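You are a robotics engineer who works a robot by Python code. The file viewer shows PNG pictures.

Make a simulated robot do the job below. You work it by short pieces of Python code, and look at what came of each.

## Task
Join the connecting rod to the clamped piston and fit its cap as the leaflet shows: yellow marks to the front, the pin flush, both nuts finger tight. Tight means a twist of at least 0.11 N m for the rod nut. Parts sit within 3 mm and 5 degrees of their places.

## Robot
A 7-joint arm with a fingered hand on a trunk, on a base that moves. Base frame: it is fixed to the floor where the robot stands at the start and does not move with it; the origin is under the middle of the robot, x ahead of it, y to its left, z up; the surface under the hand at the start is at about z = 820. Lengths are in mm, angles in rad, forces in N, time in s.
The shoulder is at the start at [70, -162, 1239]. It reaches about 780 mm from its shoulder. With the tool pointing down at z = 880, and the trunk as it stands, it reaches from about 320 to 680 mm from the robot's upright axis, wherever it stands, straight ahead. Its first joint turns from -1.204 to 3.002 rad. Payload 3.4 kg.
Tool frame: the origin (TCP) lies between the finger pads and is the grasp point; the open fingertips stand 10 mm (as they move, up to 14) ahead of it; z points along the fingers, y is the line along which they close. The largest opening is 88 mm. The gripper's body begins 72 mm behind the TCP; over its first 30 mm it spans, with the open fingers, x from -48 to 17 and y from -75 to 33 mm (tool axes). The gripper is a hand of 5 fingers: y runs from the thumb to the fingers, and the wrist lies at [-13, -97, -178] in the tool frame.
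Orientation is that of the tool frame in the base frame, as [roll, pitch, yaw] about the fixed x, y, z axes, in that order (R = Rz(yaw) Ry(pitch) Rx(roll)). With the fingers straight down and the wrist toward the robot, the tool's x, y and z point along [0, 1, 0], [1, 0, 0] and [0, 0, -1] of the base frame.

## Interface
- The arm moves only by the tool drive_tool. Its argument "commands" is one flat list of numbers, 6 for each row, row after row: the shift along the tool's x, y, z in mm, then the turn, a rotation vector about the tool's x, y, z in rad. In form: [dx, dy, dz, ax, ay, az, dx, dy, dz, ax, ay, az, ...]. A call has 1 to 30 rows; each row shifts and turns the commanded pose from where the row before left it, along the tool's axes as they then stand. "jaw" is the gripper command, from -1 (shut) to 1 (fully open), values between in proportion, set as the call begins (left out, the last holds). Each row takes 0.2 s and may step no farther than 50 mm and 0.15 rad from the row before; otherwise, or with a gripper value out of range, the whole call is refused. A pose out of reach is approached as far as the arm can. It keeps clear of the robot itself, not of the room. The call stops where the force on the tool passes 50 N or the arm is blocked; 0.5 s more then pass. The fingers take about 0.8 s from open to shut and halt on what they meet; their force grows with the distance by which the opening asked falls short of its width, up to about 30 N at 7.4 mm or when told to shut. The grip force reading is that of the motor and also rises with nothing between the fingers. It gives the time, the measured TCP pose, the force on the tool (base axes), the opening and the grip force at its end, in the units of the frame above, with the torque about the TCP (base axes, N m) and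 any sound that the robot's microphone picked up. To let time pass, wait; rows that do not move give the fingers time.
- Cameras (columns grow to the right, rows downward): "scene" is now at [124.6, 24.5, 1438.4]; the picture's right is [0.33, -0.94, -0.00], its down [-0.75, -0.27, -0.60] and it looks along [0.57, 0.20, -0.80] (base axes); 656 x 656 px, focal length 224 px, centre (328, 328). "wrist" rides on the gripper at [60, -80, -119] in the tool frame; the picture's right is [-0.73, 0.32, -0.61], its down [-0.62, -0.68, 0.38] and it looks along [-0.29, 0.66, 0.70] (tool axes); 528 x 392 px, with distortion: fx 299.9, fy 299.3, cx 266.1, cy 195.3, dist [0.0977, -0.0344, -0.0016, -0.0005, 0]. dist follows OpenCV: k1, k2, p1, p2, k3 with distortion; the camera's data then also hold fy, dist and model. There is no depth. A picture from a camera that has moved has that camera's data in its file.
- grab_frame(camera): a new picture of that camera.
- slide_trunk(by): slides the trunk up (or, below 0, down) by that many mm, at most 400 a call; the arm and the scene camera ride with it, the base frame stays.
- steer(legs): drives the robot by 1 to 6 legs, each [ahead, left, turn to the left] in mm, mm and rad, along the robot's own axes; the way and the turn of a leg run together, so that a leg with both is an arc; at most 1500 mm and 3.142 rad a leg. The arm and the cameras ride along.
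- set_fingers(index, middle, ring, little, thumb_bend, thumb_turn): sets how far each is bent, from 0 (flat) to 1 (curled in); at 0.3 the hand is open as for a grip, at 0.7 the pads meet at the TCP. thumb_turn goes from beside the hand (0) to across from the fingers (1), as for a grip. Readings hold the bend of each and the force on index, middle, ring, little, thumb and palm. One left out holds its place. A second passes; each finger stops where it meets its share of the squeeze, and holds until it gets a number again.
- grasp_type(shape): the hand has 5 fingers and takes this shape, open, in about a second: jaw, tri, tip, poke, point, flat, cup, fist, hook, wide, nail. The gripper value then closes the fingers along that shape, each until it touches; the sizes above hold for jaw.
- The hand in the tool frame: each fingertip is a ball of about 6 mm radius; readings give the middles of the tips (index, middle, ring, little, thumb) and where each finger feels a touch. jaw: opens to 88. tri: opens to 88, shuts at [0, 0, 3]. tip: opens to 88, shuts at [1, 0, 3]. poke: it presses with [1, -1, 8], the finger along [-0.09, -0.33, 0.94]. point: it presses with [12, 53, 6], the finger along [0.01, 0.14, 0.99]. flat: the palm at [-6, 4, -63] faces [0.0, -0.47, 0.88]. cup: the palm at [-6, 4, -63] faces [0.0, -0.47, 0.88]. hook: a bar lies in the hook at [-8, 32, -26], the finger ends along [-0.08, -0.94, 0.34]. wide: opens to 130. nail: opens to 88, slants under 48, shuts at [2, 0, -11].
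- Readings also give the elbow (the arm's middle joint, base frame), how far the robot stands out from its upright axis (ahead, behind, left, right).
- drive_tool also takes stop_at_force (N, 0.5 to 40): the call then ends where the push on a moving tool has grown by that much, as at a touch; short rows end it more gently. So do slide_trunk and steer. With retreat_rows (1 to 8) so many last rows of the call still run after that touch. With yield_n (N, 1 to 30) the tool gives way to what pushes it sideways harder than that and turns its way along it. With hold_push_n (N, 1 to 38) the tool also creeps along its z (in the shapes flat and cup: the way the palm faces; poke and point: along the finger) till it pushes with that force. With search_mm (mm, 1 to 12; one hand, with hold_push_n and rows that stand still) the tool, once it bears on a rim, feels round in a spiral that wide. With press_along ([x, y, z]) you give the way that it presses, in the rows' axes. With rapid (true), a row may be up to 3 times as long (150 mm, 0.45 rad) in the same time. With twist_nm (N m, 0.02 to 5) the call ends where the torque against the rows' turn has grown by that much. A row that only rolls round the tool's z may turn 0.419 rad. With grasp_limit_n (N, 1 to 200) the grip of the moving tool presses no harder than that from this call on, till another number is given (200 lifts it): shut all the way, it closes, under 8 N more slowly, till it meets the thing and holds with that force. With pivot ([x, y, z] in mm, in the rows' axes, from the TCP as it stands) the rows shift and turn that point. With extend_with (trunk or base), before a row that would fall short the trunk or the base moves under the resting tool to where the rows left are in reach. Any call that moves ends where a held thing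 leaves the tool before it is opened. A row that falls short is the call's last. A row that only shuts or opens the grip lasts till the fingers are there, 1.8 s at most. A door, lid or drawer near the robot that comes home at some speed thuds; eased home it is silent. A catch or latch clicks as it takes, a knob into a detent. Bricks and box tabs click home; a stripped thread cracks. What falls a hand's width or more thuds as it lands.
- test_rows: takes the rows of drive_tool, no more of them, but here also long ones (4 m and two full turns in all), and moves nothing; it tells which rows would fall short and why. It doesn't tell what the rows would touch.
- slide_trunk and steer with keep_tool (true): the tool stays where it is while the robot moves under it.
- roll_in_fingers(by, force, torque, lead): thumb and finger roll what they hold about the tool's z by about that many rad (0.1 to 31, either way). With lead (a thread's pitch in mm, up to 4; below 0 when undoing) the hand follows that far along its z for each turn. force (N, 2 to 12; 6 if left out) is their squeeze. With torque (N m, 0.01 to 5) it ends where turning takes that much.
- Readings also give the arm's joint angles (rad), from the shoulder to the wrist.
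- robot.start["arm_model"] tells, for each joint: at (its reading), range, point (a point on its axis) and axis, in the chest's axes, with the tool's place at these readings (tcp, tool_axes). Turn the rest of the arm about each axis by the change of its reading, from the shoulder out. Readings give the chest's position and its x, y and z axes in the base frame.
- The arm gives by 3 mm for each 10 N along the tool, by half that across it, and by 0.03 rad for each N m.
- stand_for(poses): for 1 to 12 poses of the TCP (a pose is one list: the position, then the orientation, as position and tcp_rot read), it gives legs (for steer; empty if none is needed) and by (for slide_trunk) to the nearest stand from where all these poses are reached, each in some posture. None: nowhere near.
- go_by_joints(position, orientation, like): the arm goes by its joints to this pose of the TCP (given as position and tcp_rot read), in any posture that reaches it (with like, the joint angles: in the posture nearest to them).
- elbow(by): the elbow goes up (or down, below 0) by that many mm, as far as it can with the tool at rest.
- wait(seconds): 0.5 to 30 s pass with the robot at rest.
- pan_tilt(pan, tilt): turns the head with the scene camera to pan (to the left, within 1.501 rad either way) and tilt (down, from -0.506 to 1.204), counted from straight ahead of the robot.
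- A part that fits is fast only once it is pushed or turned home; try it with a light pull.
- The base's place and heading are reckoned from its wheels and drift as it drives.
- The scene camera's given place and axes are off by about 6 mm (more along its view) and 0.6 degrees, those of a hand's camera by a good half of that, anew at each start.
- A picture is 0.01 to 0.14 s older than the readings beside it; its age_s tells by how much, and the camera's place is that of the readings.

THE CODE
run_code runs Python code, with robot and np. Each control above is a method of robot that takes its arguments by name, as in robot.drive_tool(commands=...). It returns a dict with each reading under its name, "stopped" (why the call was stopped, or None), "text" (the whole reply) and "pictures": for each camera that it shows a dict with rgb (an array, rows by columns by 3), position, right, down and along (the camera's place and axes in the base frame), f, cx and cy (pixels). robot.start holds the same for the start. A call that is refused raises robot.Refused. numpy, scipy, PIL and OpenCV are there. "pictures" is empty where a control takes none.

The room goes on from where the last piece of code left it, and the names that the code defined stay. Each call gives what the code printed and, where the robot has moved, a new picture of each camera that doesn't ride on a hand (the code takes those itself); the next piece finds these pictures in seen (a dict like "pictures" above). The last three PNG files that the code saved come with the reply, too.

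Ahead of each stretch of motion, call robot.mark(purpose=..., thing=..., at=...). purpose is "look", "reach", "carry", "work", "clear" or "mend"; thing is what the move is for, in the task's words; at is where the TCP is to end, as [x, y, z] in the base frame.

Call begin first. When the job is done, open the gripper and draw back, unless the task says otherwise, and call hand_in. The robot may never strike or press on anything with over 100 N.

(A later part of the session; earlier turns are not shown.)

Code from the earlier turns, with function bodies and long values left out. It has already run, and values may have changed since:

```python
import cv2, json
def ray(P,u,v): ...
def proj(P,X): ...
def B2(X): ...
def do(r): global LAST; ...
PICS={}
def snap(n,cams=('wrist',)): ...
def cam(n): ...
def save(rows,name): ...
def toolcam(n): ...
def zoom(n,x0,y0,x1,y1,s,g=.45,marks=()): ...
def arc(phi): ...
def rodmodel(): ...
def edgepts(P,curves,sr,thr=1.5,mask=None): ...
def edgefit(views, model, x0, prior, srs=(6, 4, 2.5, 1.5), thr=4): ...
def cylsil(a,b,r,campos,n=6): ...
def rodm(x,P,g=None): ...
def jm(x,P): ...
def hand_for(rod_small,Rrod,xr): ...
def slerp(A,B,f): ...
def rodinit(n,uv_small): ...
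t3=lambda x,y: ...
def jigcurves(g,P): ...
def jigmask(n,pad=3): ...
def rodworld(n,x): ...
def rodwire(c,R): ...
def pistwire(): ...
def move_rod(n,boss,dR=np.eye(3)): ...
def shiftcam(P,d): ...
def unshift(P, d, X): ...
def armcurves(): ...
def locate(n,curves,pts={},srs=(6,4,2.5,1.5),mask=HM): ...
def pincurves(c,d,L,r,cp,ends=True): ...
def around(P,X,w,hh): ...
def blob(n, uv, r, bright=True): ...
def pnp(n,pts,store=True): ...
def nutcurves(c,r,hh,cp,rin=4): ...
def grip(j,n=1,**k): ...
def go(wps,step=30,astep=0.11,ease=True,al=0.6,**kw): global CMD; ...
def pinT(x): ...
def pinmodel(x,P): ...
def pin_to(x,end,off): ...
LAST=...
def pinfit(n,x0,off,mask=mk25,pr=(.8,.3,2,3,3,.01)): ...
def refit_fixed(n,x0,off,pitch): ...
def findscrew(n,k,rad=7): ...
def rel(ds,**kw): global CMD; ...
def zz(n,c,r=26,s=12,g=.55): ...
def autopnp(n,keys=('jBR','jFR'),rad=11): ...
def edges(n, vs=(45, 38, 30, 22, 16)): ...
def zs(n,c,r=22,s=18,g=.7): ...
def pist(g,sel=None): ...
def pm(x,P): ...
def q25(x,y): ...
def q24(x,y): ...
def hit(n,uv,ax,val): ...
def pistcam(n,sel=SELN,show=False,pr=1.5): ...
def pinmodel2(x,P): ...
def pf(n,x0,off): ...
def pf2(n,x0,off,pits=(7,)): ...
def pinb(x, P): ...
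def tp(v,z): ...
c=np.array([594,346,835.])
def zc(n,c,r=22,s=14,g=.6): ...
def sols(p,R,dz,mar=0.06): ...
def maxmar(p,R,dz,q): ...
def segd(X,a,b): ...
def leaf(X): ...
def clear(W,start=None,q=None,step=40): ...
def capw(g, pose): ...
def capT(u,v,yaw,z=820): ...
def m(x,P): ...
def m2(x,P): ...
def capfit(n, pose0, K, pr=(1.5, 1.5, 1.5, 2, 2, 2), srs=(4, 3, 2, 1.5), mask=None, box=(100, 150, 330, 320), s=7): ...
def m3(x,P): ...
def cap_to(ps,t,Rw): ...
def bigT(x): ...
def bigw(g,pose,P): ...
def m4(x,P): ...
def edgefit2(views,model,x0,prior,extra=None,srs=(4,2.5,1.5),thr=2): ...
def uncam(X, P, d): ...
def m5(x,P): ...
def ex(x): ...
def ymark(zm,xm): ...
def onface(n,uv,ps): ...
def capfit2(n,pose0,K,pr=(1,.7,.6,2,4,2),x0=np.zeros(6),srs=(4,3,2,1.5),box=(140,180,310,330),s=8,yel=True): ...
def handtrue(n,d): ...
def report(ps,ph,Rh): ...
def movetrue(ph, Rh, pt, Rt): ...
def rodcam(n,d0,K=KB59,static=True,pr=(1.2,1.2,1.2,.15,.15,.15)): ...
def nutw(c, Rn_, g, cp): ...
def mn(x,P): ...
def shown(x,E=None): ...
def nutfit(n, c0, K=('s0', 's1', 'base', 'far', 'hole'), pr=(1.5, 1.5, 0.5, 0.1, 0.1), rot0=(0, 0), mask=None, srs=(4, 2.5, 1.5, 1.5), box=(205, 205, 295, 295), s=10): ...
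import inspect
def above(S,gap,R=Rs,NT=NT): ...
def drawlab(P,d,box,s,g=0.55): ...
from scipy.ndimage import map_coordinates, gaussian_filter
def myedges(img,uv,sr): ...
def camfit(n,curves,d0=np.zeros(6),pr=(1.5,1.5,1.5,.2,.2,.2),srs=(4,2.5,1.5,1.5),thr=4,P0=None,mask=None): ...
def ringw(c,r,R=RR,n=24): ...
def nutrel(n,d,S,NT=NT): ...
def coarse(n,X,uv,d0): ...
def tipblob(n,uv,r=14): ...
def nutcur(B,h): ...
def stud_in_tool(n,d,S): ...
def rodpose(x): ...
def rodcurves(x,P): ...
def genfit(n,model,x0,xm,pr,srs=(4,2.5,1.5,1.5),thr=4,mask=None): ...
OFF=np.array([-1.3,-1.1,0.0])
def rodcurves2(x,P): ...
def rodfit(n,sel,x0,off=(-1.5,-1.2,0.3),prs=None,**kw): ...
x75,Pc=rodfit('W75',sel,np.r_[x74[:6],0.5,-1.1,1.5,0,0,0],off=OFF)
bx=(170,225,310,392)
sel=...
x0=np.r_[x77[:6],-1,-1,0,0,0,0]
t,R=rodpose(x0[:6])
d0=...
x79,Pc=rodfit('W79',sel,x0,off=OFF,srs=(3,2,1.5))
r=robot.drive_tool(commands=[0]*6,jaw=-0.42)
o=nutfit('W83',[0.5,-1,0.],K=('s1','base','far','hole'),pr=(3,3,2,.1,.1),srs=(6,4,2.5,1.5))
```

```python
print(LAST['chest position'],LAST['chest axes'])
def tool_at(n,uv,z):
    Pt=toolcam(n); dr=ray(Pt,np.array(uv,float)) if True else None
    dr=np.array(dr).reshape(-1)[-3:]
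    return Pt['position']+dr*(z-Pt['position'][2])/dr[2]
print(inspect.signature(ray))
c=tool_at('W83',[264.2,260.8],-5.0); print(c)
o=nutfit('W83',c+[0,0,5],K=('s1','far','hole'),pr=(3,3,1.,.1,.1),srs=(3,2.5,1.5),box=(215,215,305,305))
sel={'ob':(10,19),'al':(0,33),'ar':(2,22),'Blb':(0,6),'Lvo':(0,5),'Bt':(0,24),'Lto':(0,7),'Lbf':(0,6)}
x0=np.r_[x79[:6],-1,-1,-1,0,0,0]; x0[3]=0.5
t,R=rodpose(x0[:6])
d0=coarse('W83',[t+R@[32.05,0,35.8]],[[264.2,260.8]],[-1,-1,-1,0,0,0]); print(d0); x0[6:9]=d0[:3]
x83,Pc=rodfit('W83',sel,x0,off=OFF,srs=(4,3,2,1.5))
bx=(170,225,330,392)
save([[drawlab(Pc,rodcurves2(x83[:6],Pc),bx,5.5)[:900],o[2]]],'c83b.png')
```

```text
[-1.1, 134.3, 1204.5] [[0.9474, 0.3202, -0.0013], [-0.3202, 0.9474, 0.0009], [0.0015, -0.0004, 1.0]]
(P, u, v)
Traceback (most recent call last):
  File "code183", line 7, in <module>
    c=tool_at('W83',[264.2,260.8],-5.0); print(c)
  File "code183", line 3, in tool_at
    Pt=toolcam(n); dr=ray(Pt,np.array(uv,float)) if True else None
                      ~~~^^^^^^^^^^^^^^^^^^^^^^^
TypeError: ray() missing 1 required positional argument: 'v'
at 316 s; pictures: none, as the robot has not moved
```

```python
def tool_at(n,uv,z):
    Pt=toolcam(n); dr=np.array(ray(Pt,uv[0],uv[1])).reshape(-1)[-3:]
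    return Pt['position']+dr*(z-Pt['position'][2])/dr[2]
c=tool_at('W83',[264.2,260.8],-5.0); print(c)
o=nutfit('W83',c+[0,0,5],K=('s1','far','hole'),pr=(3,3,1.,.1,.1),srs=(3,2.5,1.5),box=(215,215,305,305))
sel={'ob':(10,19),'al':(0,33),'ar':(2,22),'Blb':(0,6),'Lvo':(0,5),'Bt':(0,24),'Lbf':(0,6)}
x0=np.r_[x79[:6],-1,-1,-1,0,0,0]; x0[3]=0.5
t,R=rodpose(x0[:6])
d0=coarse('W83',[t+R@[32.05,0,35.8]],[[264.2,260.8]],[-1,-1,-1,0,0,0]); print(d0); x0[6:9]=d0[:3]
x83,Pc=rodfit('W83',sel,x0,off=OFF,srs=(4,3,2,1.5))
bx=(170,225,330,392)
save([[drawlab(Pc,rodcurves2(x83[:6],Pc),bx,5.5)[:900],o[2]]],'c83b.png')
```

```text
[-4.33 -9.14 -5.  ]
W83 nut in tool [-3.87 -9.83 -1.28 -0.01 -0.01] [0.45 0.56 0.8  0.1  0.1 ] 0.36
[-0.43 -2.02 -0.39  0.    0.    0.  ]
x [ 0.01  0.04  0.11  0.41 -0.12  1.66 -1.47 -1.13 -1.99  0.08  0.1  -0.07] sd [0.3  1.22 0.42 0.32 0.21 0.35 0.93 1.12 0.8  0.25 0.21 0.3 ] n 80 med 0.27
{'ob': -0.01, 'al': 0.09, 'ar': 0.07, 'Blb': -0.07, 'Lvo': -0.33, 'Bt': -0.01}
rear tip [ 572.    84.5 1031.4] front tip [ 507.9   82.7 1031.2]
rear tip in tool [-4.49 -8.52 -4.85]
front tip in tool [-64.83 -30.15  -5.24]
at 316 s; pictures: c83b.png
```

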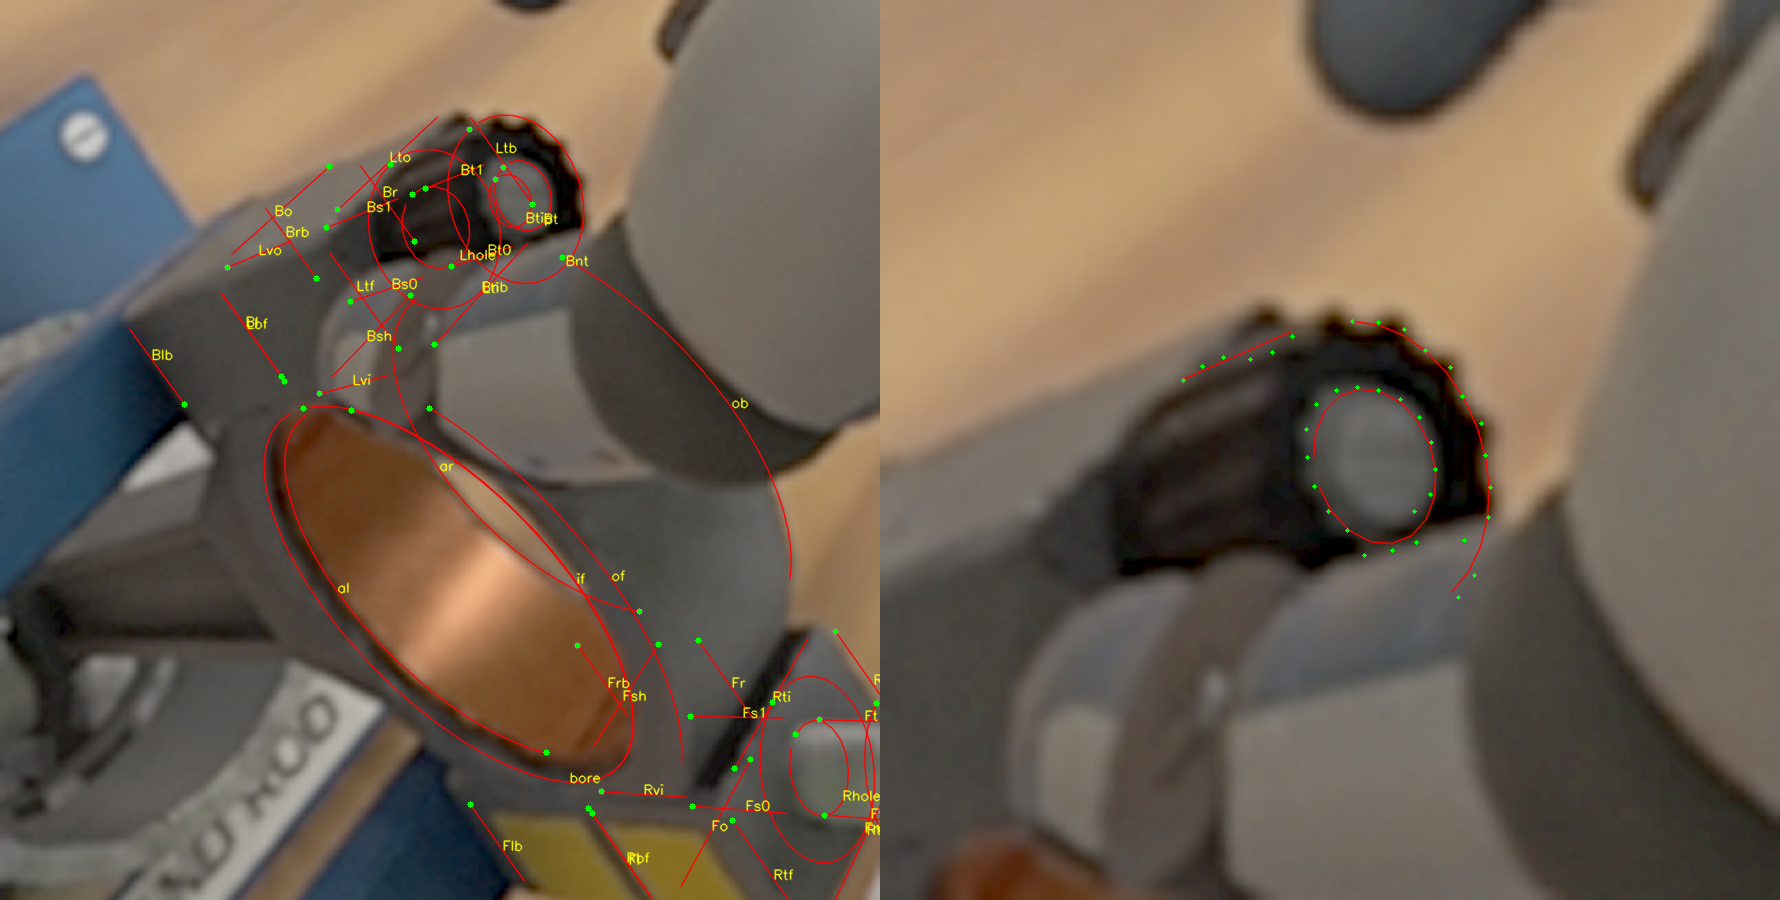

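```python
import matplotlib
matplotlib.use('Agg')
import matplotlib.pyplot as plt
def knurl(n,x,s=32.05,h=34.9,r=7.75):
    P=shiftcam(cam(n),np.r_[x[6:9],x[9:12]*np.pi/180]); t,R=rodpose(x[:6])
    a=np.radians(np.arange(-180,180,1.)); c=t+R@[s,0,h]
    im=PICS[n]['rgb'].astype(float).mean(2)**0.5; out=0
    for rr in (r-.3,r,r+.3):
        uv=proj(P,c+(R@np.c_[rr*np.cos(a),rr*np.sin(a),0*a].T).T)
        out=out+map_coordinates(im,[uv[:,1],uv[:,0]],order=3)
    return np.degrees(a),out/3
fig,axs=plt.subplots(3,1,figsize=(14,8),sharex=True)
for a_,(n,x) in zip(axs,(('W75',x75),('W79',x79),('W83',x83))):
    a,v=knurl(n,x); a_.plot(a,v); a_.set_title(n); a_.set_xticks(range(-180,40,10)); a_.grid(); a_.set_xlim(-180,30)
plt.tight_layout(); plt.savefig('k.png',dpi=100); plt.close()
```

```text
Traceback (most recent call last):
  File "code185", line 1, in <module>
    import matplotlib
ModuleNotFoundError: No module named 'matplotlib'
at 316 s; pictures: none, as the robot has not moved
```

```python
def unwrap(n,x,s=32.05,h=34.9,a0=-180,a1=30):
    P=shiftcam(cam(n),np.r_[x[6:9],x[9:12]*np.pi/180]); t,R=rodpose(x[:6])
    a=np.radians(np.arange(a0,a1,0.125)); c=t+R@[s,0,h]
    im=(PICS[n]['rgb'].astype(float).mean(2)/255)**0.5*255; rows=[]
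    for rr in np.arange(9.5,5.5,-0.025):
        uv=proj(P,c+(R@np.c_[rr*np.cos(a),rr*np.sin(a),0*a].T).T)
        rows.append(map_coordinates(im,[uv[:,1],uv[:,0]],order=1))
    o=np.repeat(np.clip(np.array(rows),0,255).astype(np.uint8)[...,None],3,2).copy()
    for g in range(a0,a1,10):
        X=int((g-a0)*8); cv2.line(o,(X,0),(X,14),(255,0,0),1); cv2.putText(o,str(g),(X+2,12),0,0.4,(255,0,0),1)
    cv2.putText(o,n,(5,150),0,0.6,(255,255,0),1)
    return o
save([[unwrap(n,x)] for n,x in (('W75',x75),('W79',x79),('W83',x83))],'k.png')
```

```text
at 316 s; pictures: k.png
```

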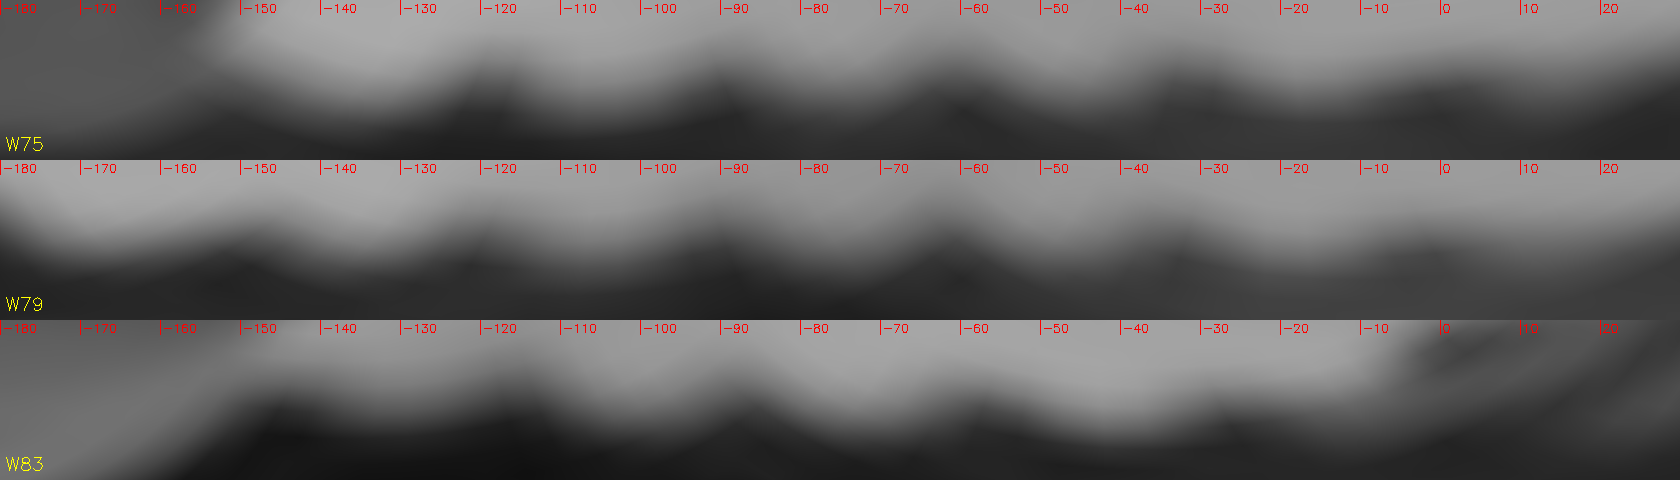

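```python
r=robot.drive_tool(commands=[-1.6,-2.7,-0.1,0,0,0, -2.0,-3.4,-0.2,0,0,0, -1.2,-2.0,-0.1,0,0,0],grasp_limit_n=200,stop_at_force=5); do(r); print(r['fingertips'])
snap('84',('wrist',))
o=nutfit('W84',[0.5,-1,0.],K=('s1','base','far','hole'),pr=(3,3,1,.1,.1),srs=(4,2.5,1.5))
save([[zoom('W84',170,190,320,340,6),o[2]]],'c84.png')
```

```text
stop: None | pos [ 565.98   85.43 1027.6 ] rot(deg vs down) [  1.71   1.53 -68.45] | F [-1.39 -0.06  1.3 ] T [0.03 0.01 0.02] | w 26.7 gf 0.1 [0.1, 0.0, 0.0, 0.1, 0.0, 0.1] | q [2.1, 0.021, -2.347, 1.517, -1.34, 1.391, -0.709] chest z 1204.5 t 317.4
    joints allow a turn about the tool's z of : [0.349, -1.745]
[[0.2, 19.8, 2.7], [-7.1, -3.3, -39.8], [-20.8, -6.3, -47.9], [-30.0, -6.6, -51.4], [-0.4, -18.8, 2.3]]
W84 nut in tool [ 2.12 -1.09 -0.04 -0.01  0.01] [0.31 0.47 0.68 0.1  0.1 ] 0.55
at 317 s; pictures: scene, c84.png
```

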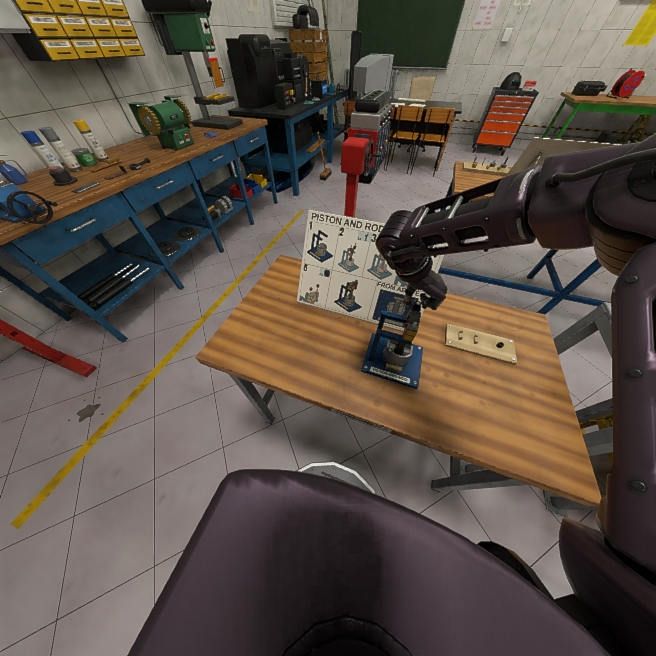

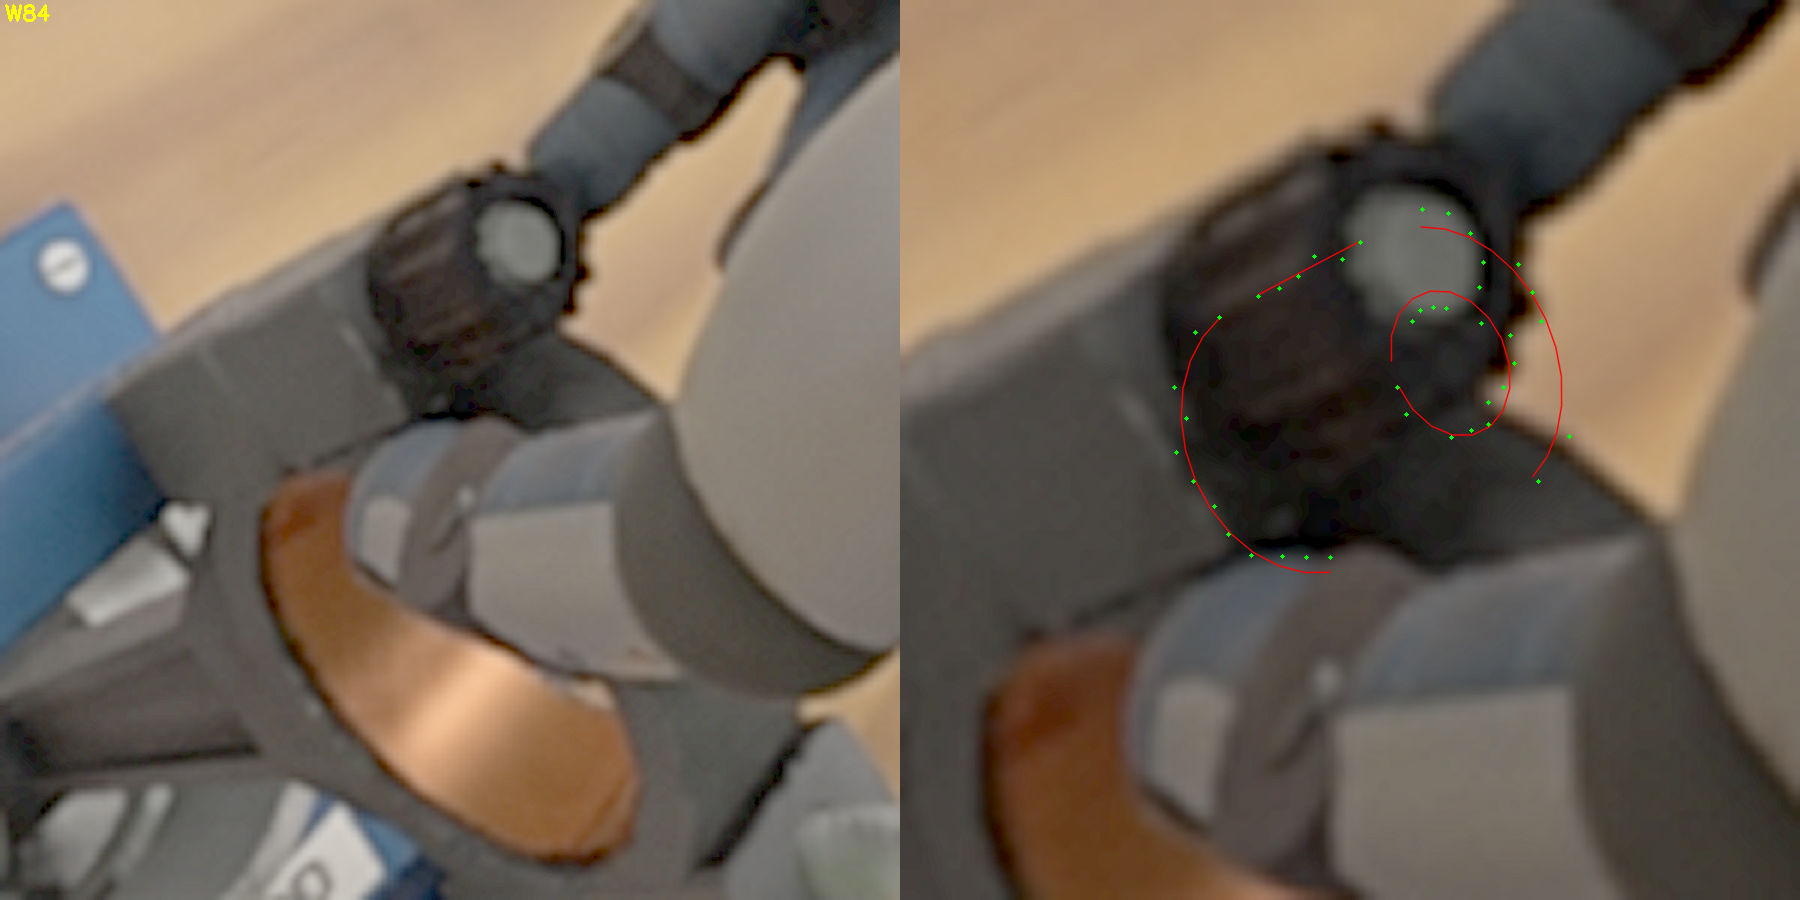

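```python
c=tool_at('W84',[170+517/6,190+243/6],-4.8); print(c)
o=nutfit('W84',c+[0,0,5],K=('s0','s1','base','far','hole'),pr=(3,3,1.,.1,.1),srs=(3,2.5,1.5),box=(205,195,295,285))
sel={'ob':(0,3),'al':(0,33),'ar':(10,20),'Blb':(0,6),'Lvo':(0,5),'Bt':(0,24),'Lbf':(0,6),'Rbf':(0,3),'Bnb':(2,18)}
x0=x83.copy(); t,R=rodpose(x0[:6])
d0=coarse('W84',[t+R@[32.05,0,35.8]],[[170+517/6,190+243/6]],[-1,-1,-2,0,0,0]); print(d0); x0[6:9]=d0[:3]
x84,Pc=rodfit('W84',sel,x0,off=OFF,srs=(4,3,2,1.5))
bx=(170,200,330,367)
save([[drawlab(Pc,rodcurves2(x84[:6],Pc),bx,5.5)[:900],o[2]]],'c84b.png')
```

```text
[ 6.35  2.41 -4.8 ]
W84 nut in tool [ 6.31  2.76 -0.16 -0.01 -0.01] [0.25 0.41 0.56 0.1  0.1 ] 0.43
[-0.89 -1.39 -1.71  0.    0.    0.  ]
x [ 0.   -0.48  0.09 -0.06 -0.48  1.43 -1.34 -0.74 -1.35  0.22  0.33 -0.01] sd [0.3  1.34 0.41 0.41 0.27 0.39 1.13 1.21 1.06 0.3  0.27 0.29] n 78 med 0.31
{'ob': -0.73, 'al': 0.03, 'ar': -0.16, 'Blb': 0.48, 'Bt': -0.24, 'Lbf': 0.89, 'Rbf': -1.41, 'Bnb': 0.58}
rear tip [ 571.    85.2 1031.6] front tip [ 506.9   83.6 1031. ]
rear tip in tool [ 6.62  2.34 -5.58]
front tip in tool [-53.58 -19.64  -4.42]
at 317 s; pictures: c84b.png
```

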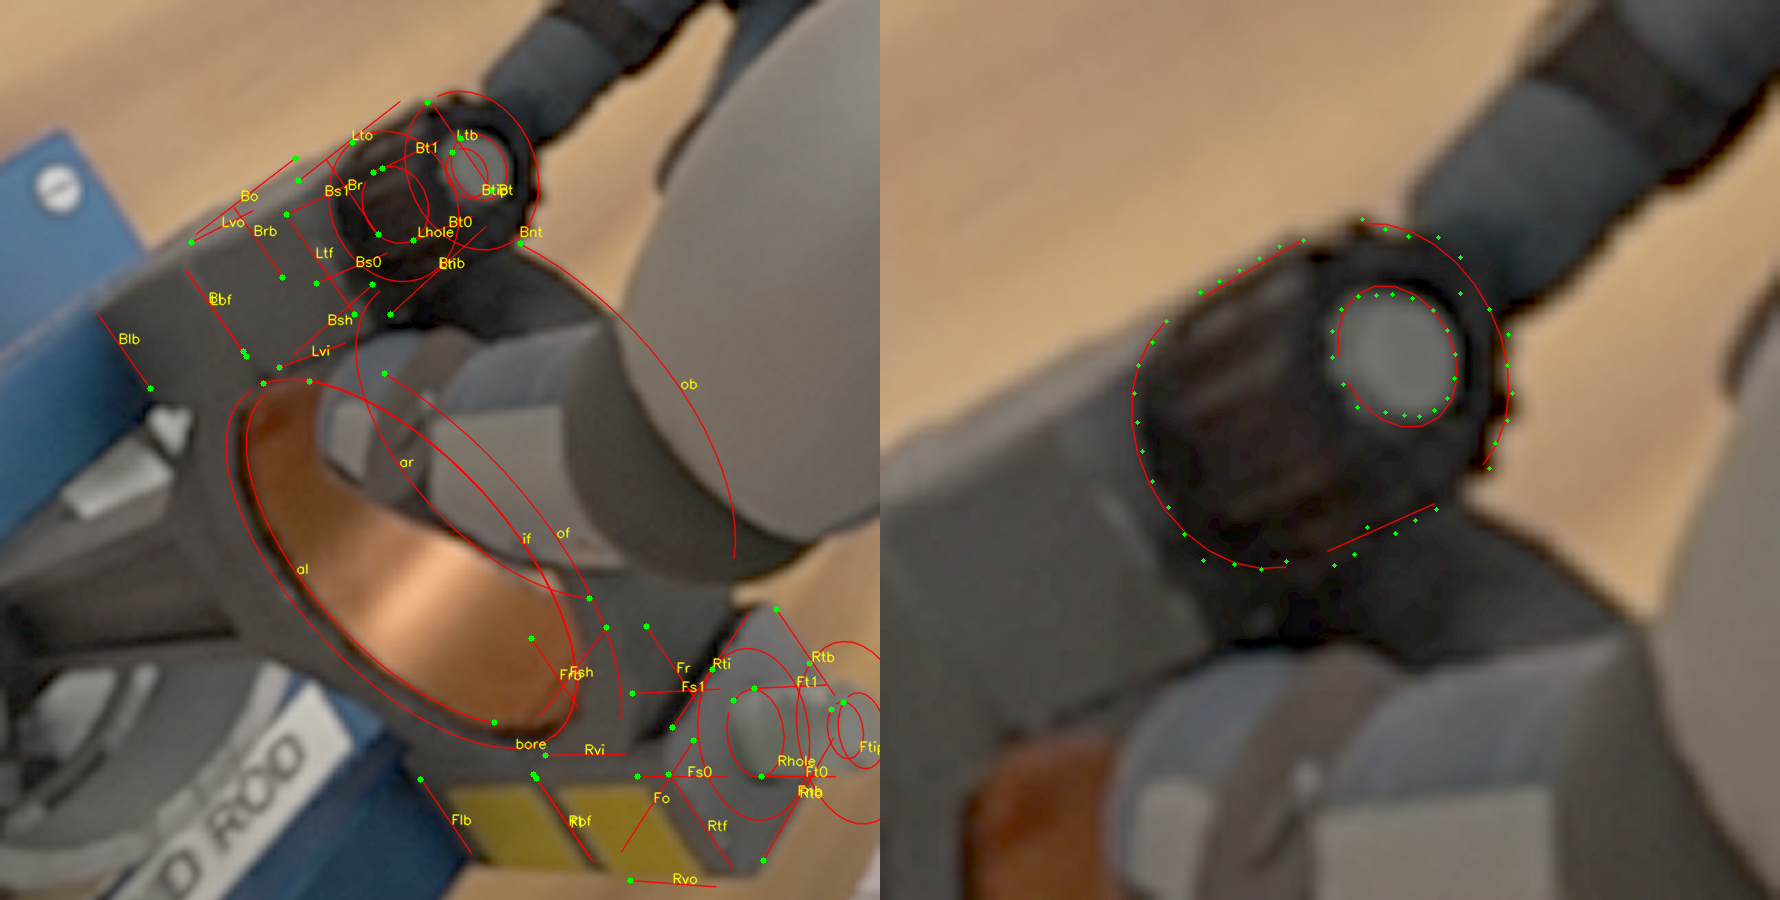

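```python
r=robot.drive_tool(commands=[2.0,1.1,-0.3,0,0,0, 2.5,1.4,-0.3,0,0,0, 1.4,0.8,-0.1,0,0,0],stop_at_force=5); do(r); print(r['fingertips'])
snap('85',('wrist',))
o=nutfit('W85',[0.5,-1,0.6],K=('s1','base','far','hole'),pr=(3,3,0.7,.1,.1),srs=(4,2.5,1.5))
save([[zoom('W85',170,190,320,340,6),o[2]]],'c85.png')
```

```text
stop: None | pos [ 572.74   82.93 1028.7 ] rot(deg vs down) [  1.6    1.6  -68.45] | F [0.6  0.53 0.5 ] T [0.03 0.02 0.01] | w 26.7 gf 0.0 [0.0, 0.0, 0.0, 0.0, 0.1, 0.0] | q [2.089, 0.021, -2.349, 1.489, -1.342, 1.393, -0.73] chest z 1204.5 t 318.5
    joints allow a turn about the tool's z of : [0.349, -1.745]
[[0.2, 19.8, 2.7], [-7.1, -3.3, -39.8], [-20.8, -6.3, -47.9], [-30.0, -6.6, -51.4], [-0.4, -18.8, 2.3]]
W85 nut in tool [ 0.82 -0.08  1.07 -0.01 -0.01] [0.24 0.37 0.5  0.1  0.1 ] 0.33
at 319 s; pictures: scene, c85.png
```

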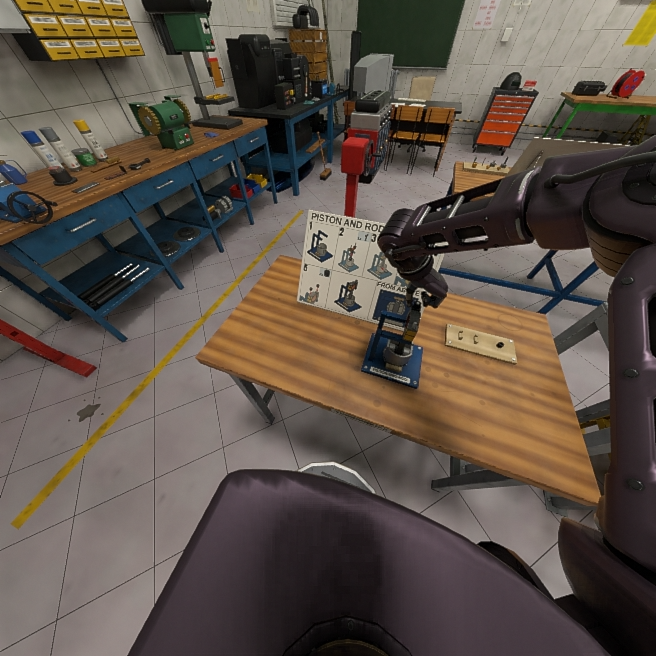

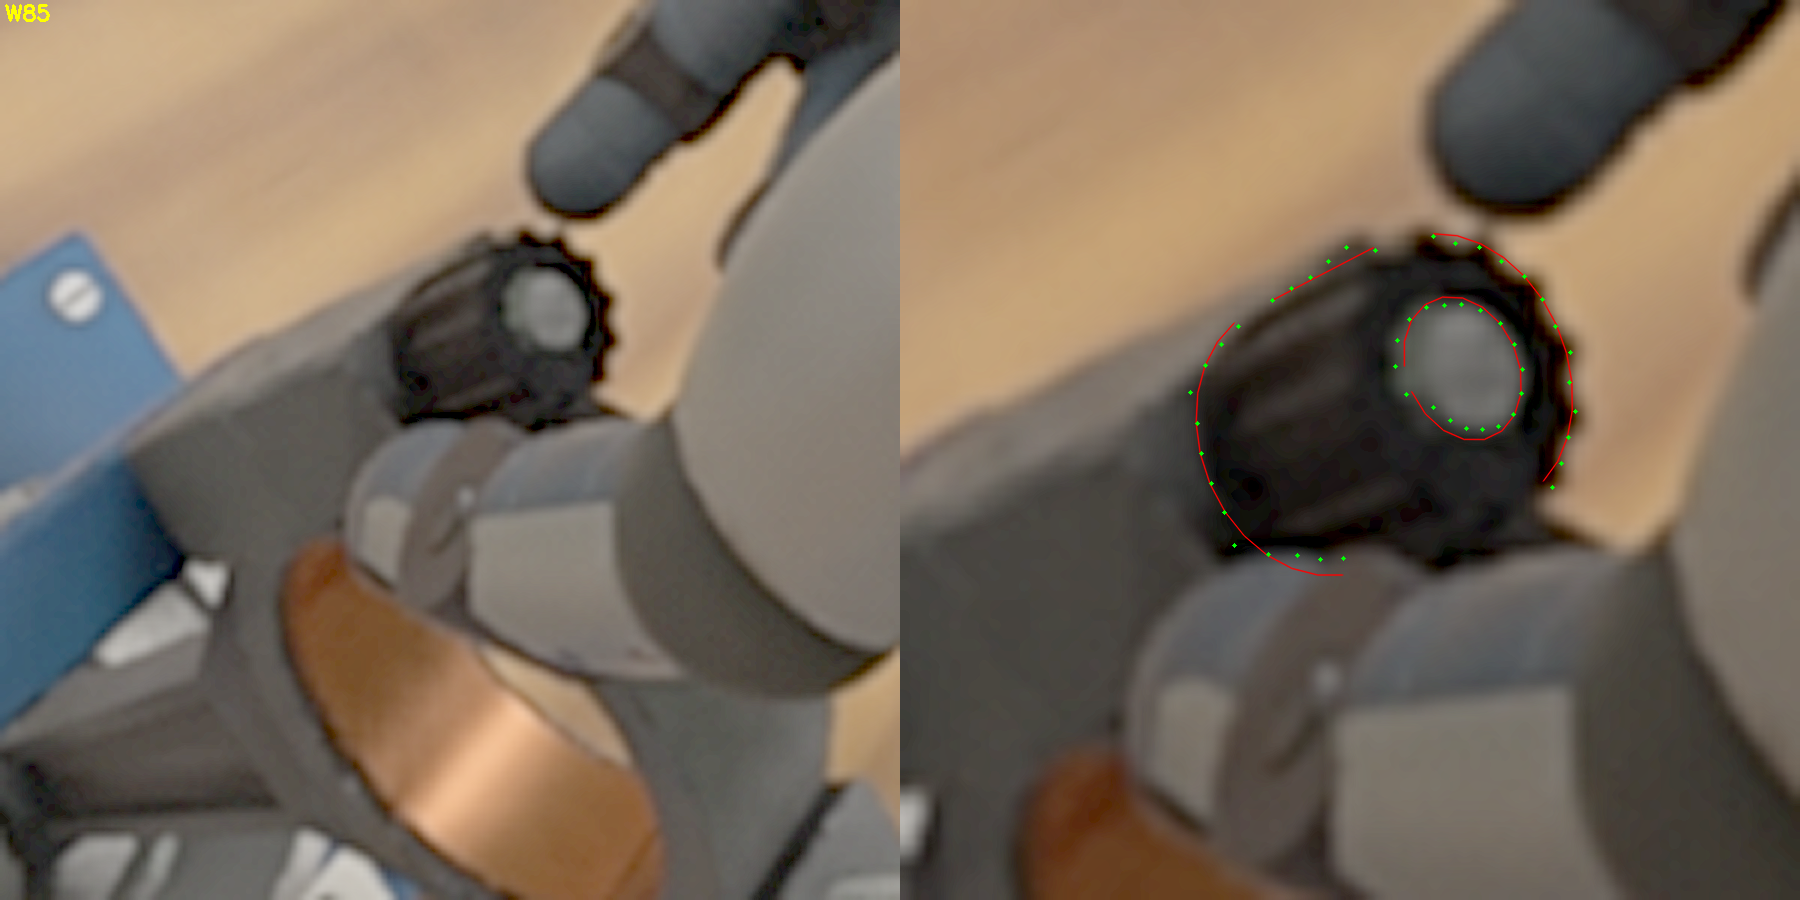

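```python
robot.mark(purpose='work',thing='rod nut',at=list(LAST['position']))
r=robot.roll_in_fingers(by=1.5,force=12,lead=0.1)
do(r); print(r['text'])
snap('86',('wrist',))
save([[zoom('W85',200,200,300,300,9),zoom('W86',200,200,300,300,9)]],'c86.png')
```

```text
stop: it turns too hard, or the strokes slip, at about 0.04 N m | pos [ 581.56   93.66 1023.1 ] rot(deg vs down) [  1.86   1.65 -68.33] | F [0.44 0.38 0.5 ] T [ 0.02 -0.01 -0.01] | w 24.3 gf 0.2 [0.0, 0.0, 0.0, 0.0, 0.0, 0.0] | q [2.056, -0.007, -2.344, 1.417, -1.344, 1.4, -0.756] chest z 1204.5 t 335.2
    mean force : [0.1, 0.43, 0.32]
    fingers rolled : 0.0
    strokes : 2
clock: 335.2
position: [520.6, 275.6, 1023.1]
tcp_rot: [-3.102, -0.01, 0.705]
force: [0.3, 0.5, 0.5]
mean force: [0.1, 0.43, 0.32]
wrist_torque: [0.02, 0.0, -0.01]
gripper_width: 24.3
finger_force: 0.2
shape: tip
bend: [0.58, 0.93, 0.95, 0.96, 0.59, 1.0]
finger forces: [0.0, 0.0, 0.0, 0.0, 0.0, 0.0]
fingertips: [[-0.1, 17.7, 2.5], [-7.1, -3.3, -39.8], [-21.1, -6.0, -45.4], [-31.2, -7.3, -52.1], [-0.5, -18.2, 2.2]]
joint angles: [2.056, -0.007, -2.344, 1.417, -1.344, 1.4, -0.756]
elbow: [374.6, 113.5, 1330.3]
trunk travel left (down, up): [-691.0, 249.0]
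robot x, y, heading: [-3.4, 136.8, 0.329]
stands out: [581.0, 261.0, 261.0, 261.0]
chest position: [-1.3, 134.4, 1204.5]
chest axes: [[0.9474, 0.3201, -0.0011], [-0.3201, 0.9474, 0.0007], [0.0012, -0.0003, 1.0]]
head pan, tilt: [0.34, 0.922]
fingers rolled: 0.0
strokes: 2
stopped: it turns too hard, or the strokes slip, at about 0.04 N m
at 335 s; pictures: scene, c86.png
```

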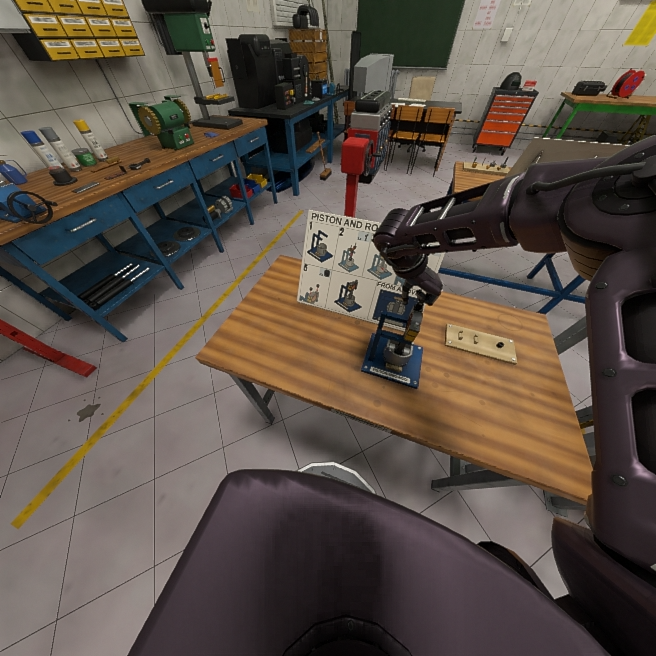

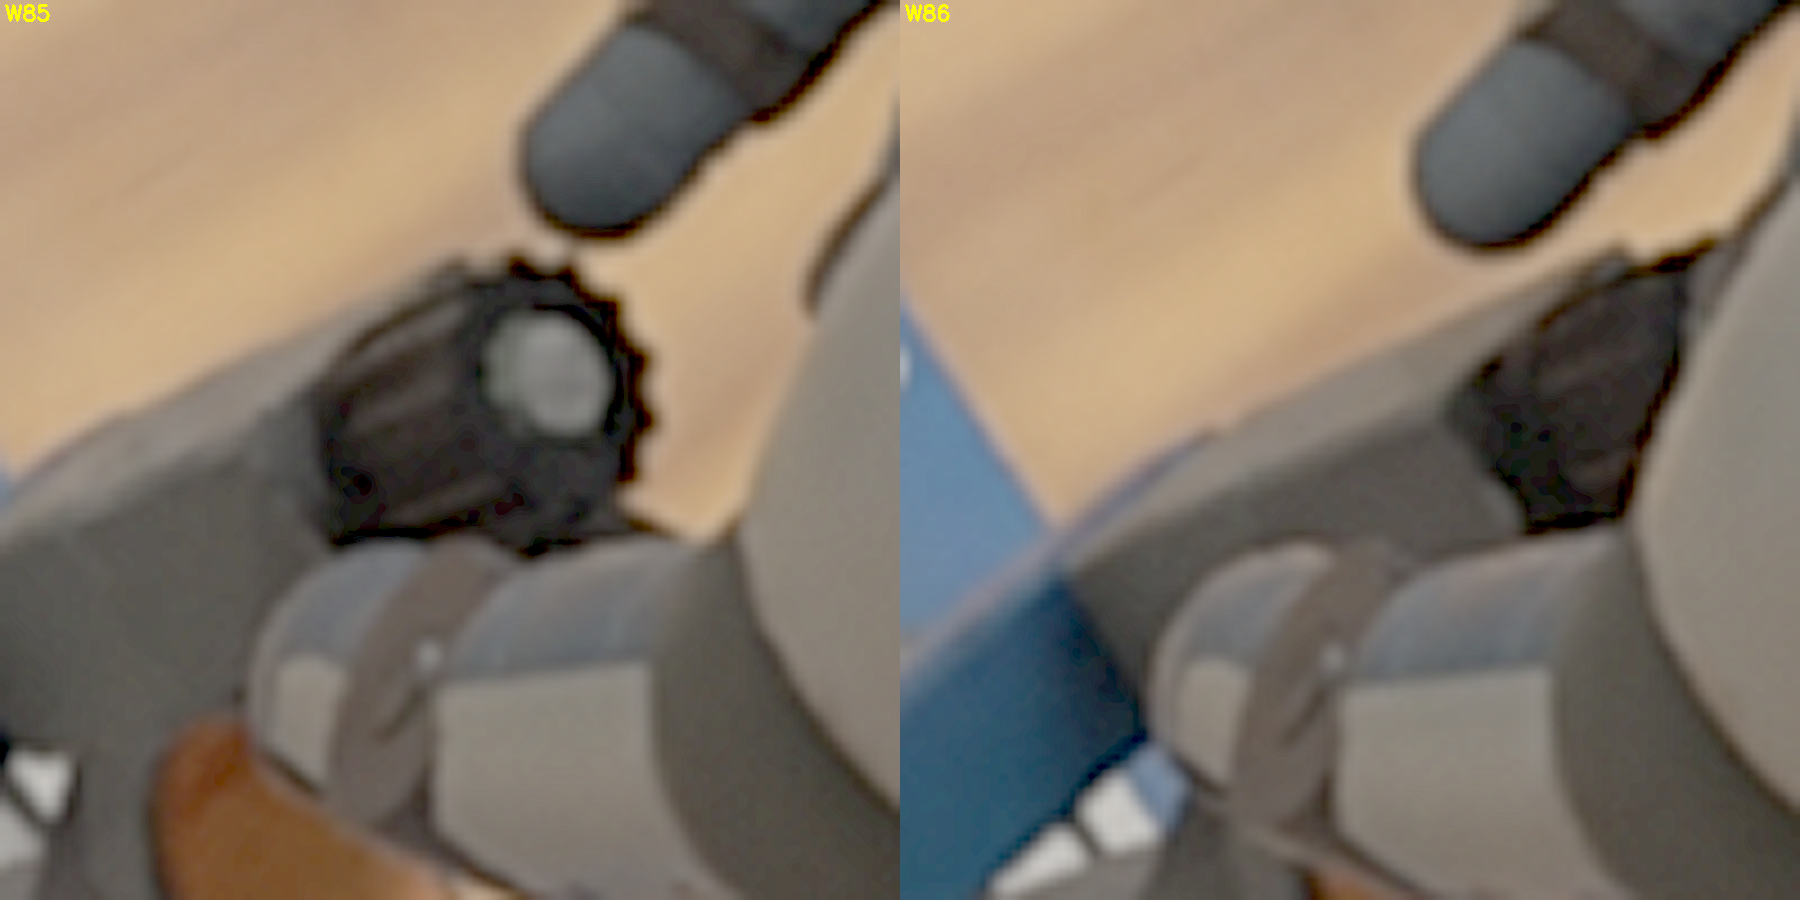

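```python
snap('86s',('scene',))
P=cam('W86'); x0=x84.copy(); x0[3]=2.0; x0[6:12]=[-1.3,-1,-1.5,0,0,0]
Pc=shiftcam(P,np.r_[x0[6:9],0,0,0])
bx=(170,200,350,392)
save([[drawlab(Pc,rodcurves2(x0[:6],Pc),bx,5),zoom('W86',*bx,5)]],'c86b.png')
bx2=(365,250,465,390)
save([[zoom('S67',*bx2,6),zoom('S74',*bx2,6),zoom('S86s',*bx2,6)]],'c86c.png')
```

```text
at 335 s; pictures: c86b.png, c86c.png
```

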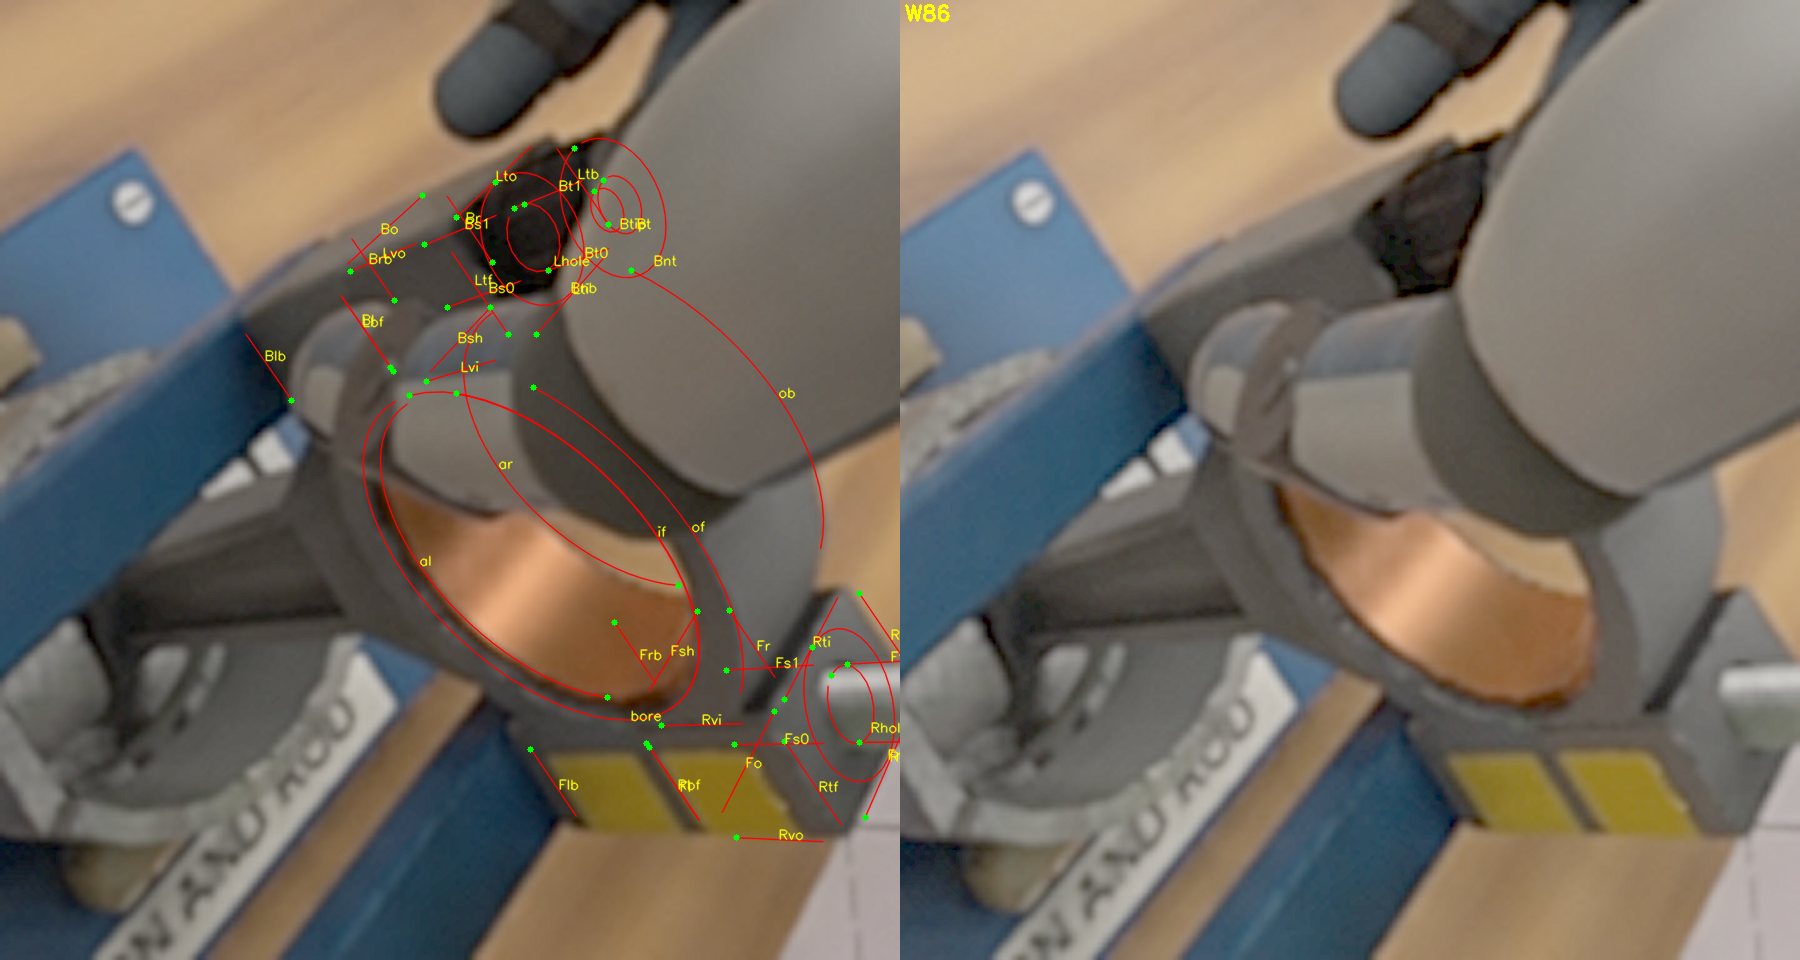

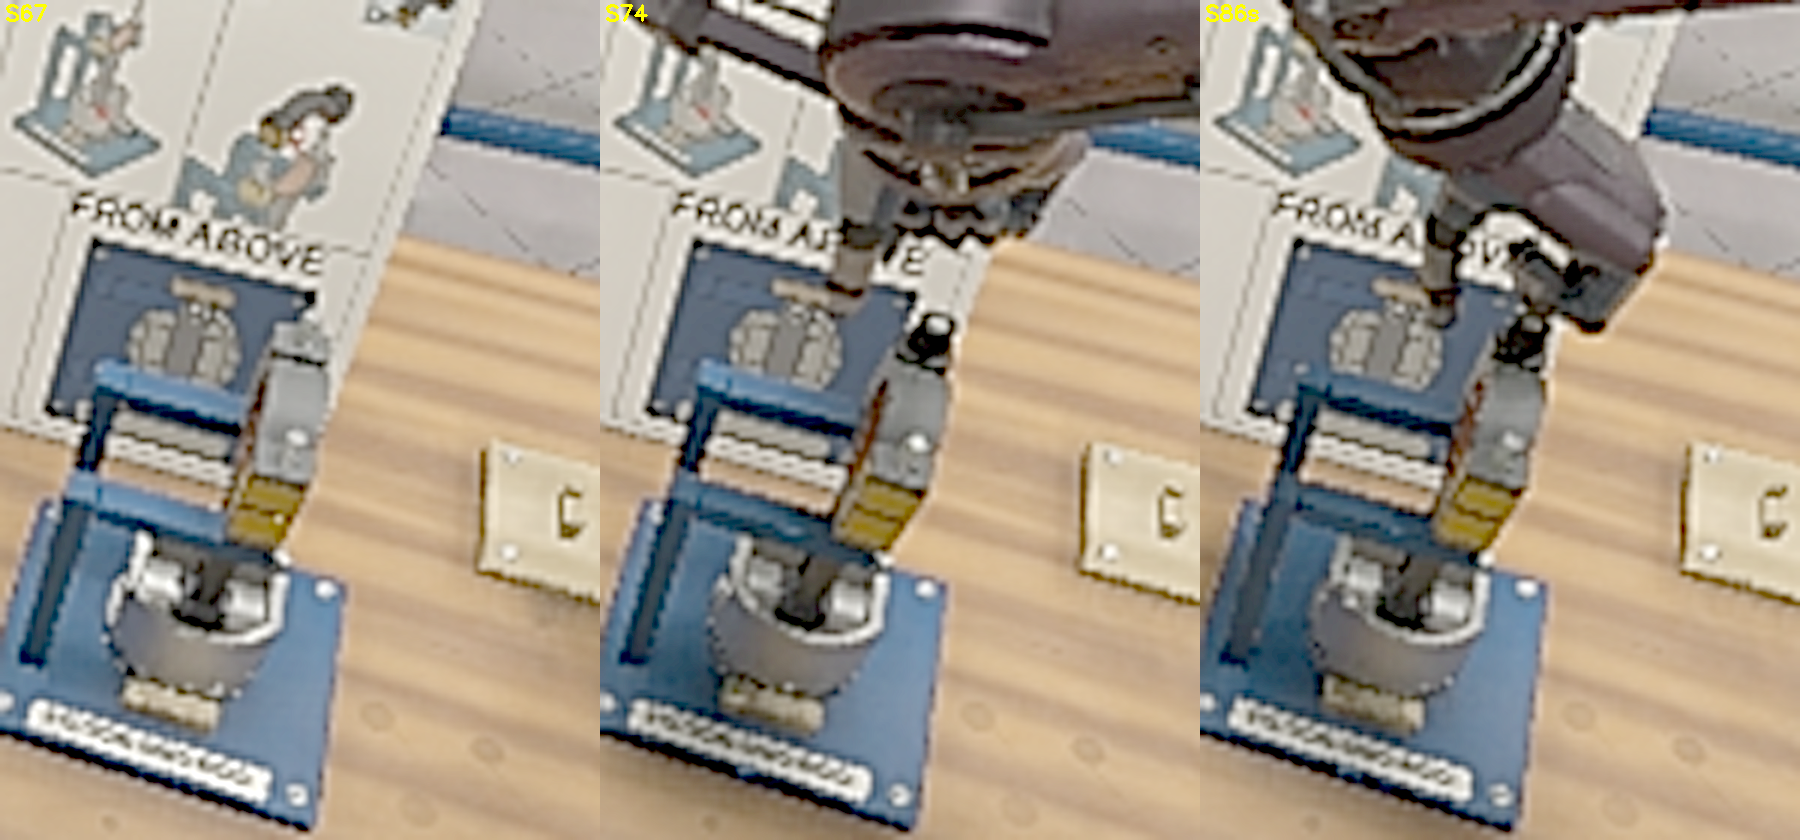

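```python
sel={'ob':(11,19),'al':(0,22),'ar':(0,12),'Blb':(0,4),'Lvo':(0,5),'Lto':(0,6),'Rbf':(0,6),'Flb':(0,6),'Rti':(0,7),'Rvo':(0,5),'if':(18,27)}
x0[3]=2.6
x86,Pc=rodfit('W86',sel,x0,off=np.array([-1.3,-1,-1.3]),srs=(4,3,2,1.5))
save([[drawlab(Pc,rodcurves2(x86[:6],Pc),bx,5),zoom('W86',*bx,5)]],'c86b.png')
```

```text
x [-0.03  0.12 -0.09  3.11  0.15 -0.48 -0.7  -1.09 -0.11 -0.12 -0.34  0.11] sd [0.3  1.24 0.41 0.35 0.26 0.39 1.11 1.13 0.81 0.26 0.31 0.31] n 81 med 0.29
{'ob': 0.73, 'al': -0.04, 'ar': 0.19, 'Blb': 0.62, 'Lvo': 0.19, 'Lto': -0.29, 'Rbf': 0.44, 'Flb': -0.9, 'Rti': 0.18, 'Rvo': 0.06, 'if': -0.43}
rear tip [ 572.7   75.7 1030.8] front tip [ 508.6   76.2 1031. ]
rear tip in tool [-14.44  11.71  -8.37]
front tip in tool [-73.77 -12.56  -8.56]
at 335 s; pictures: c86b.png
```

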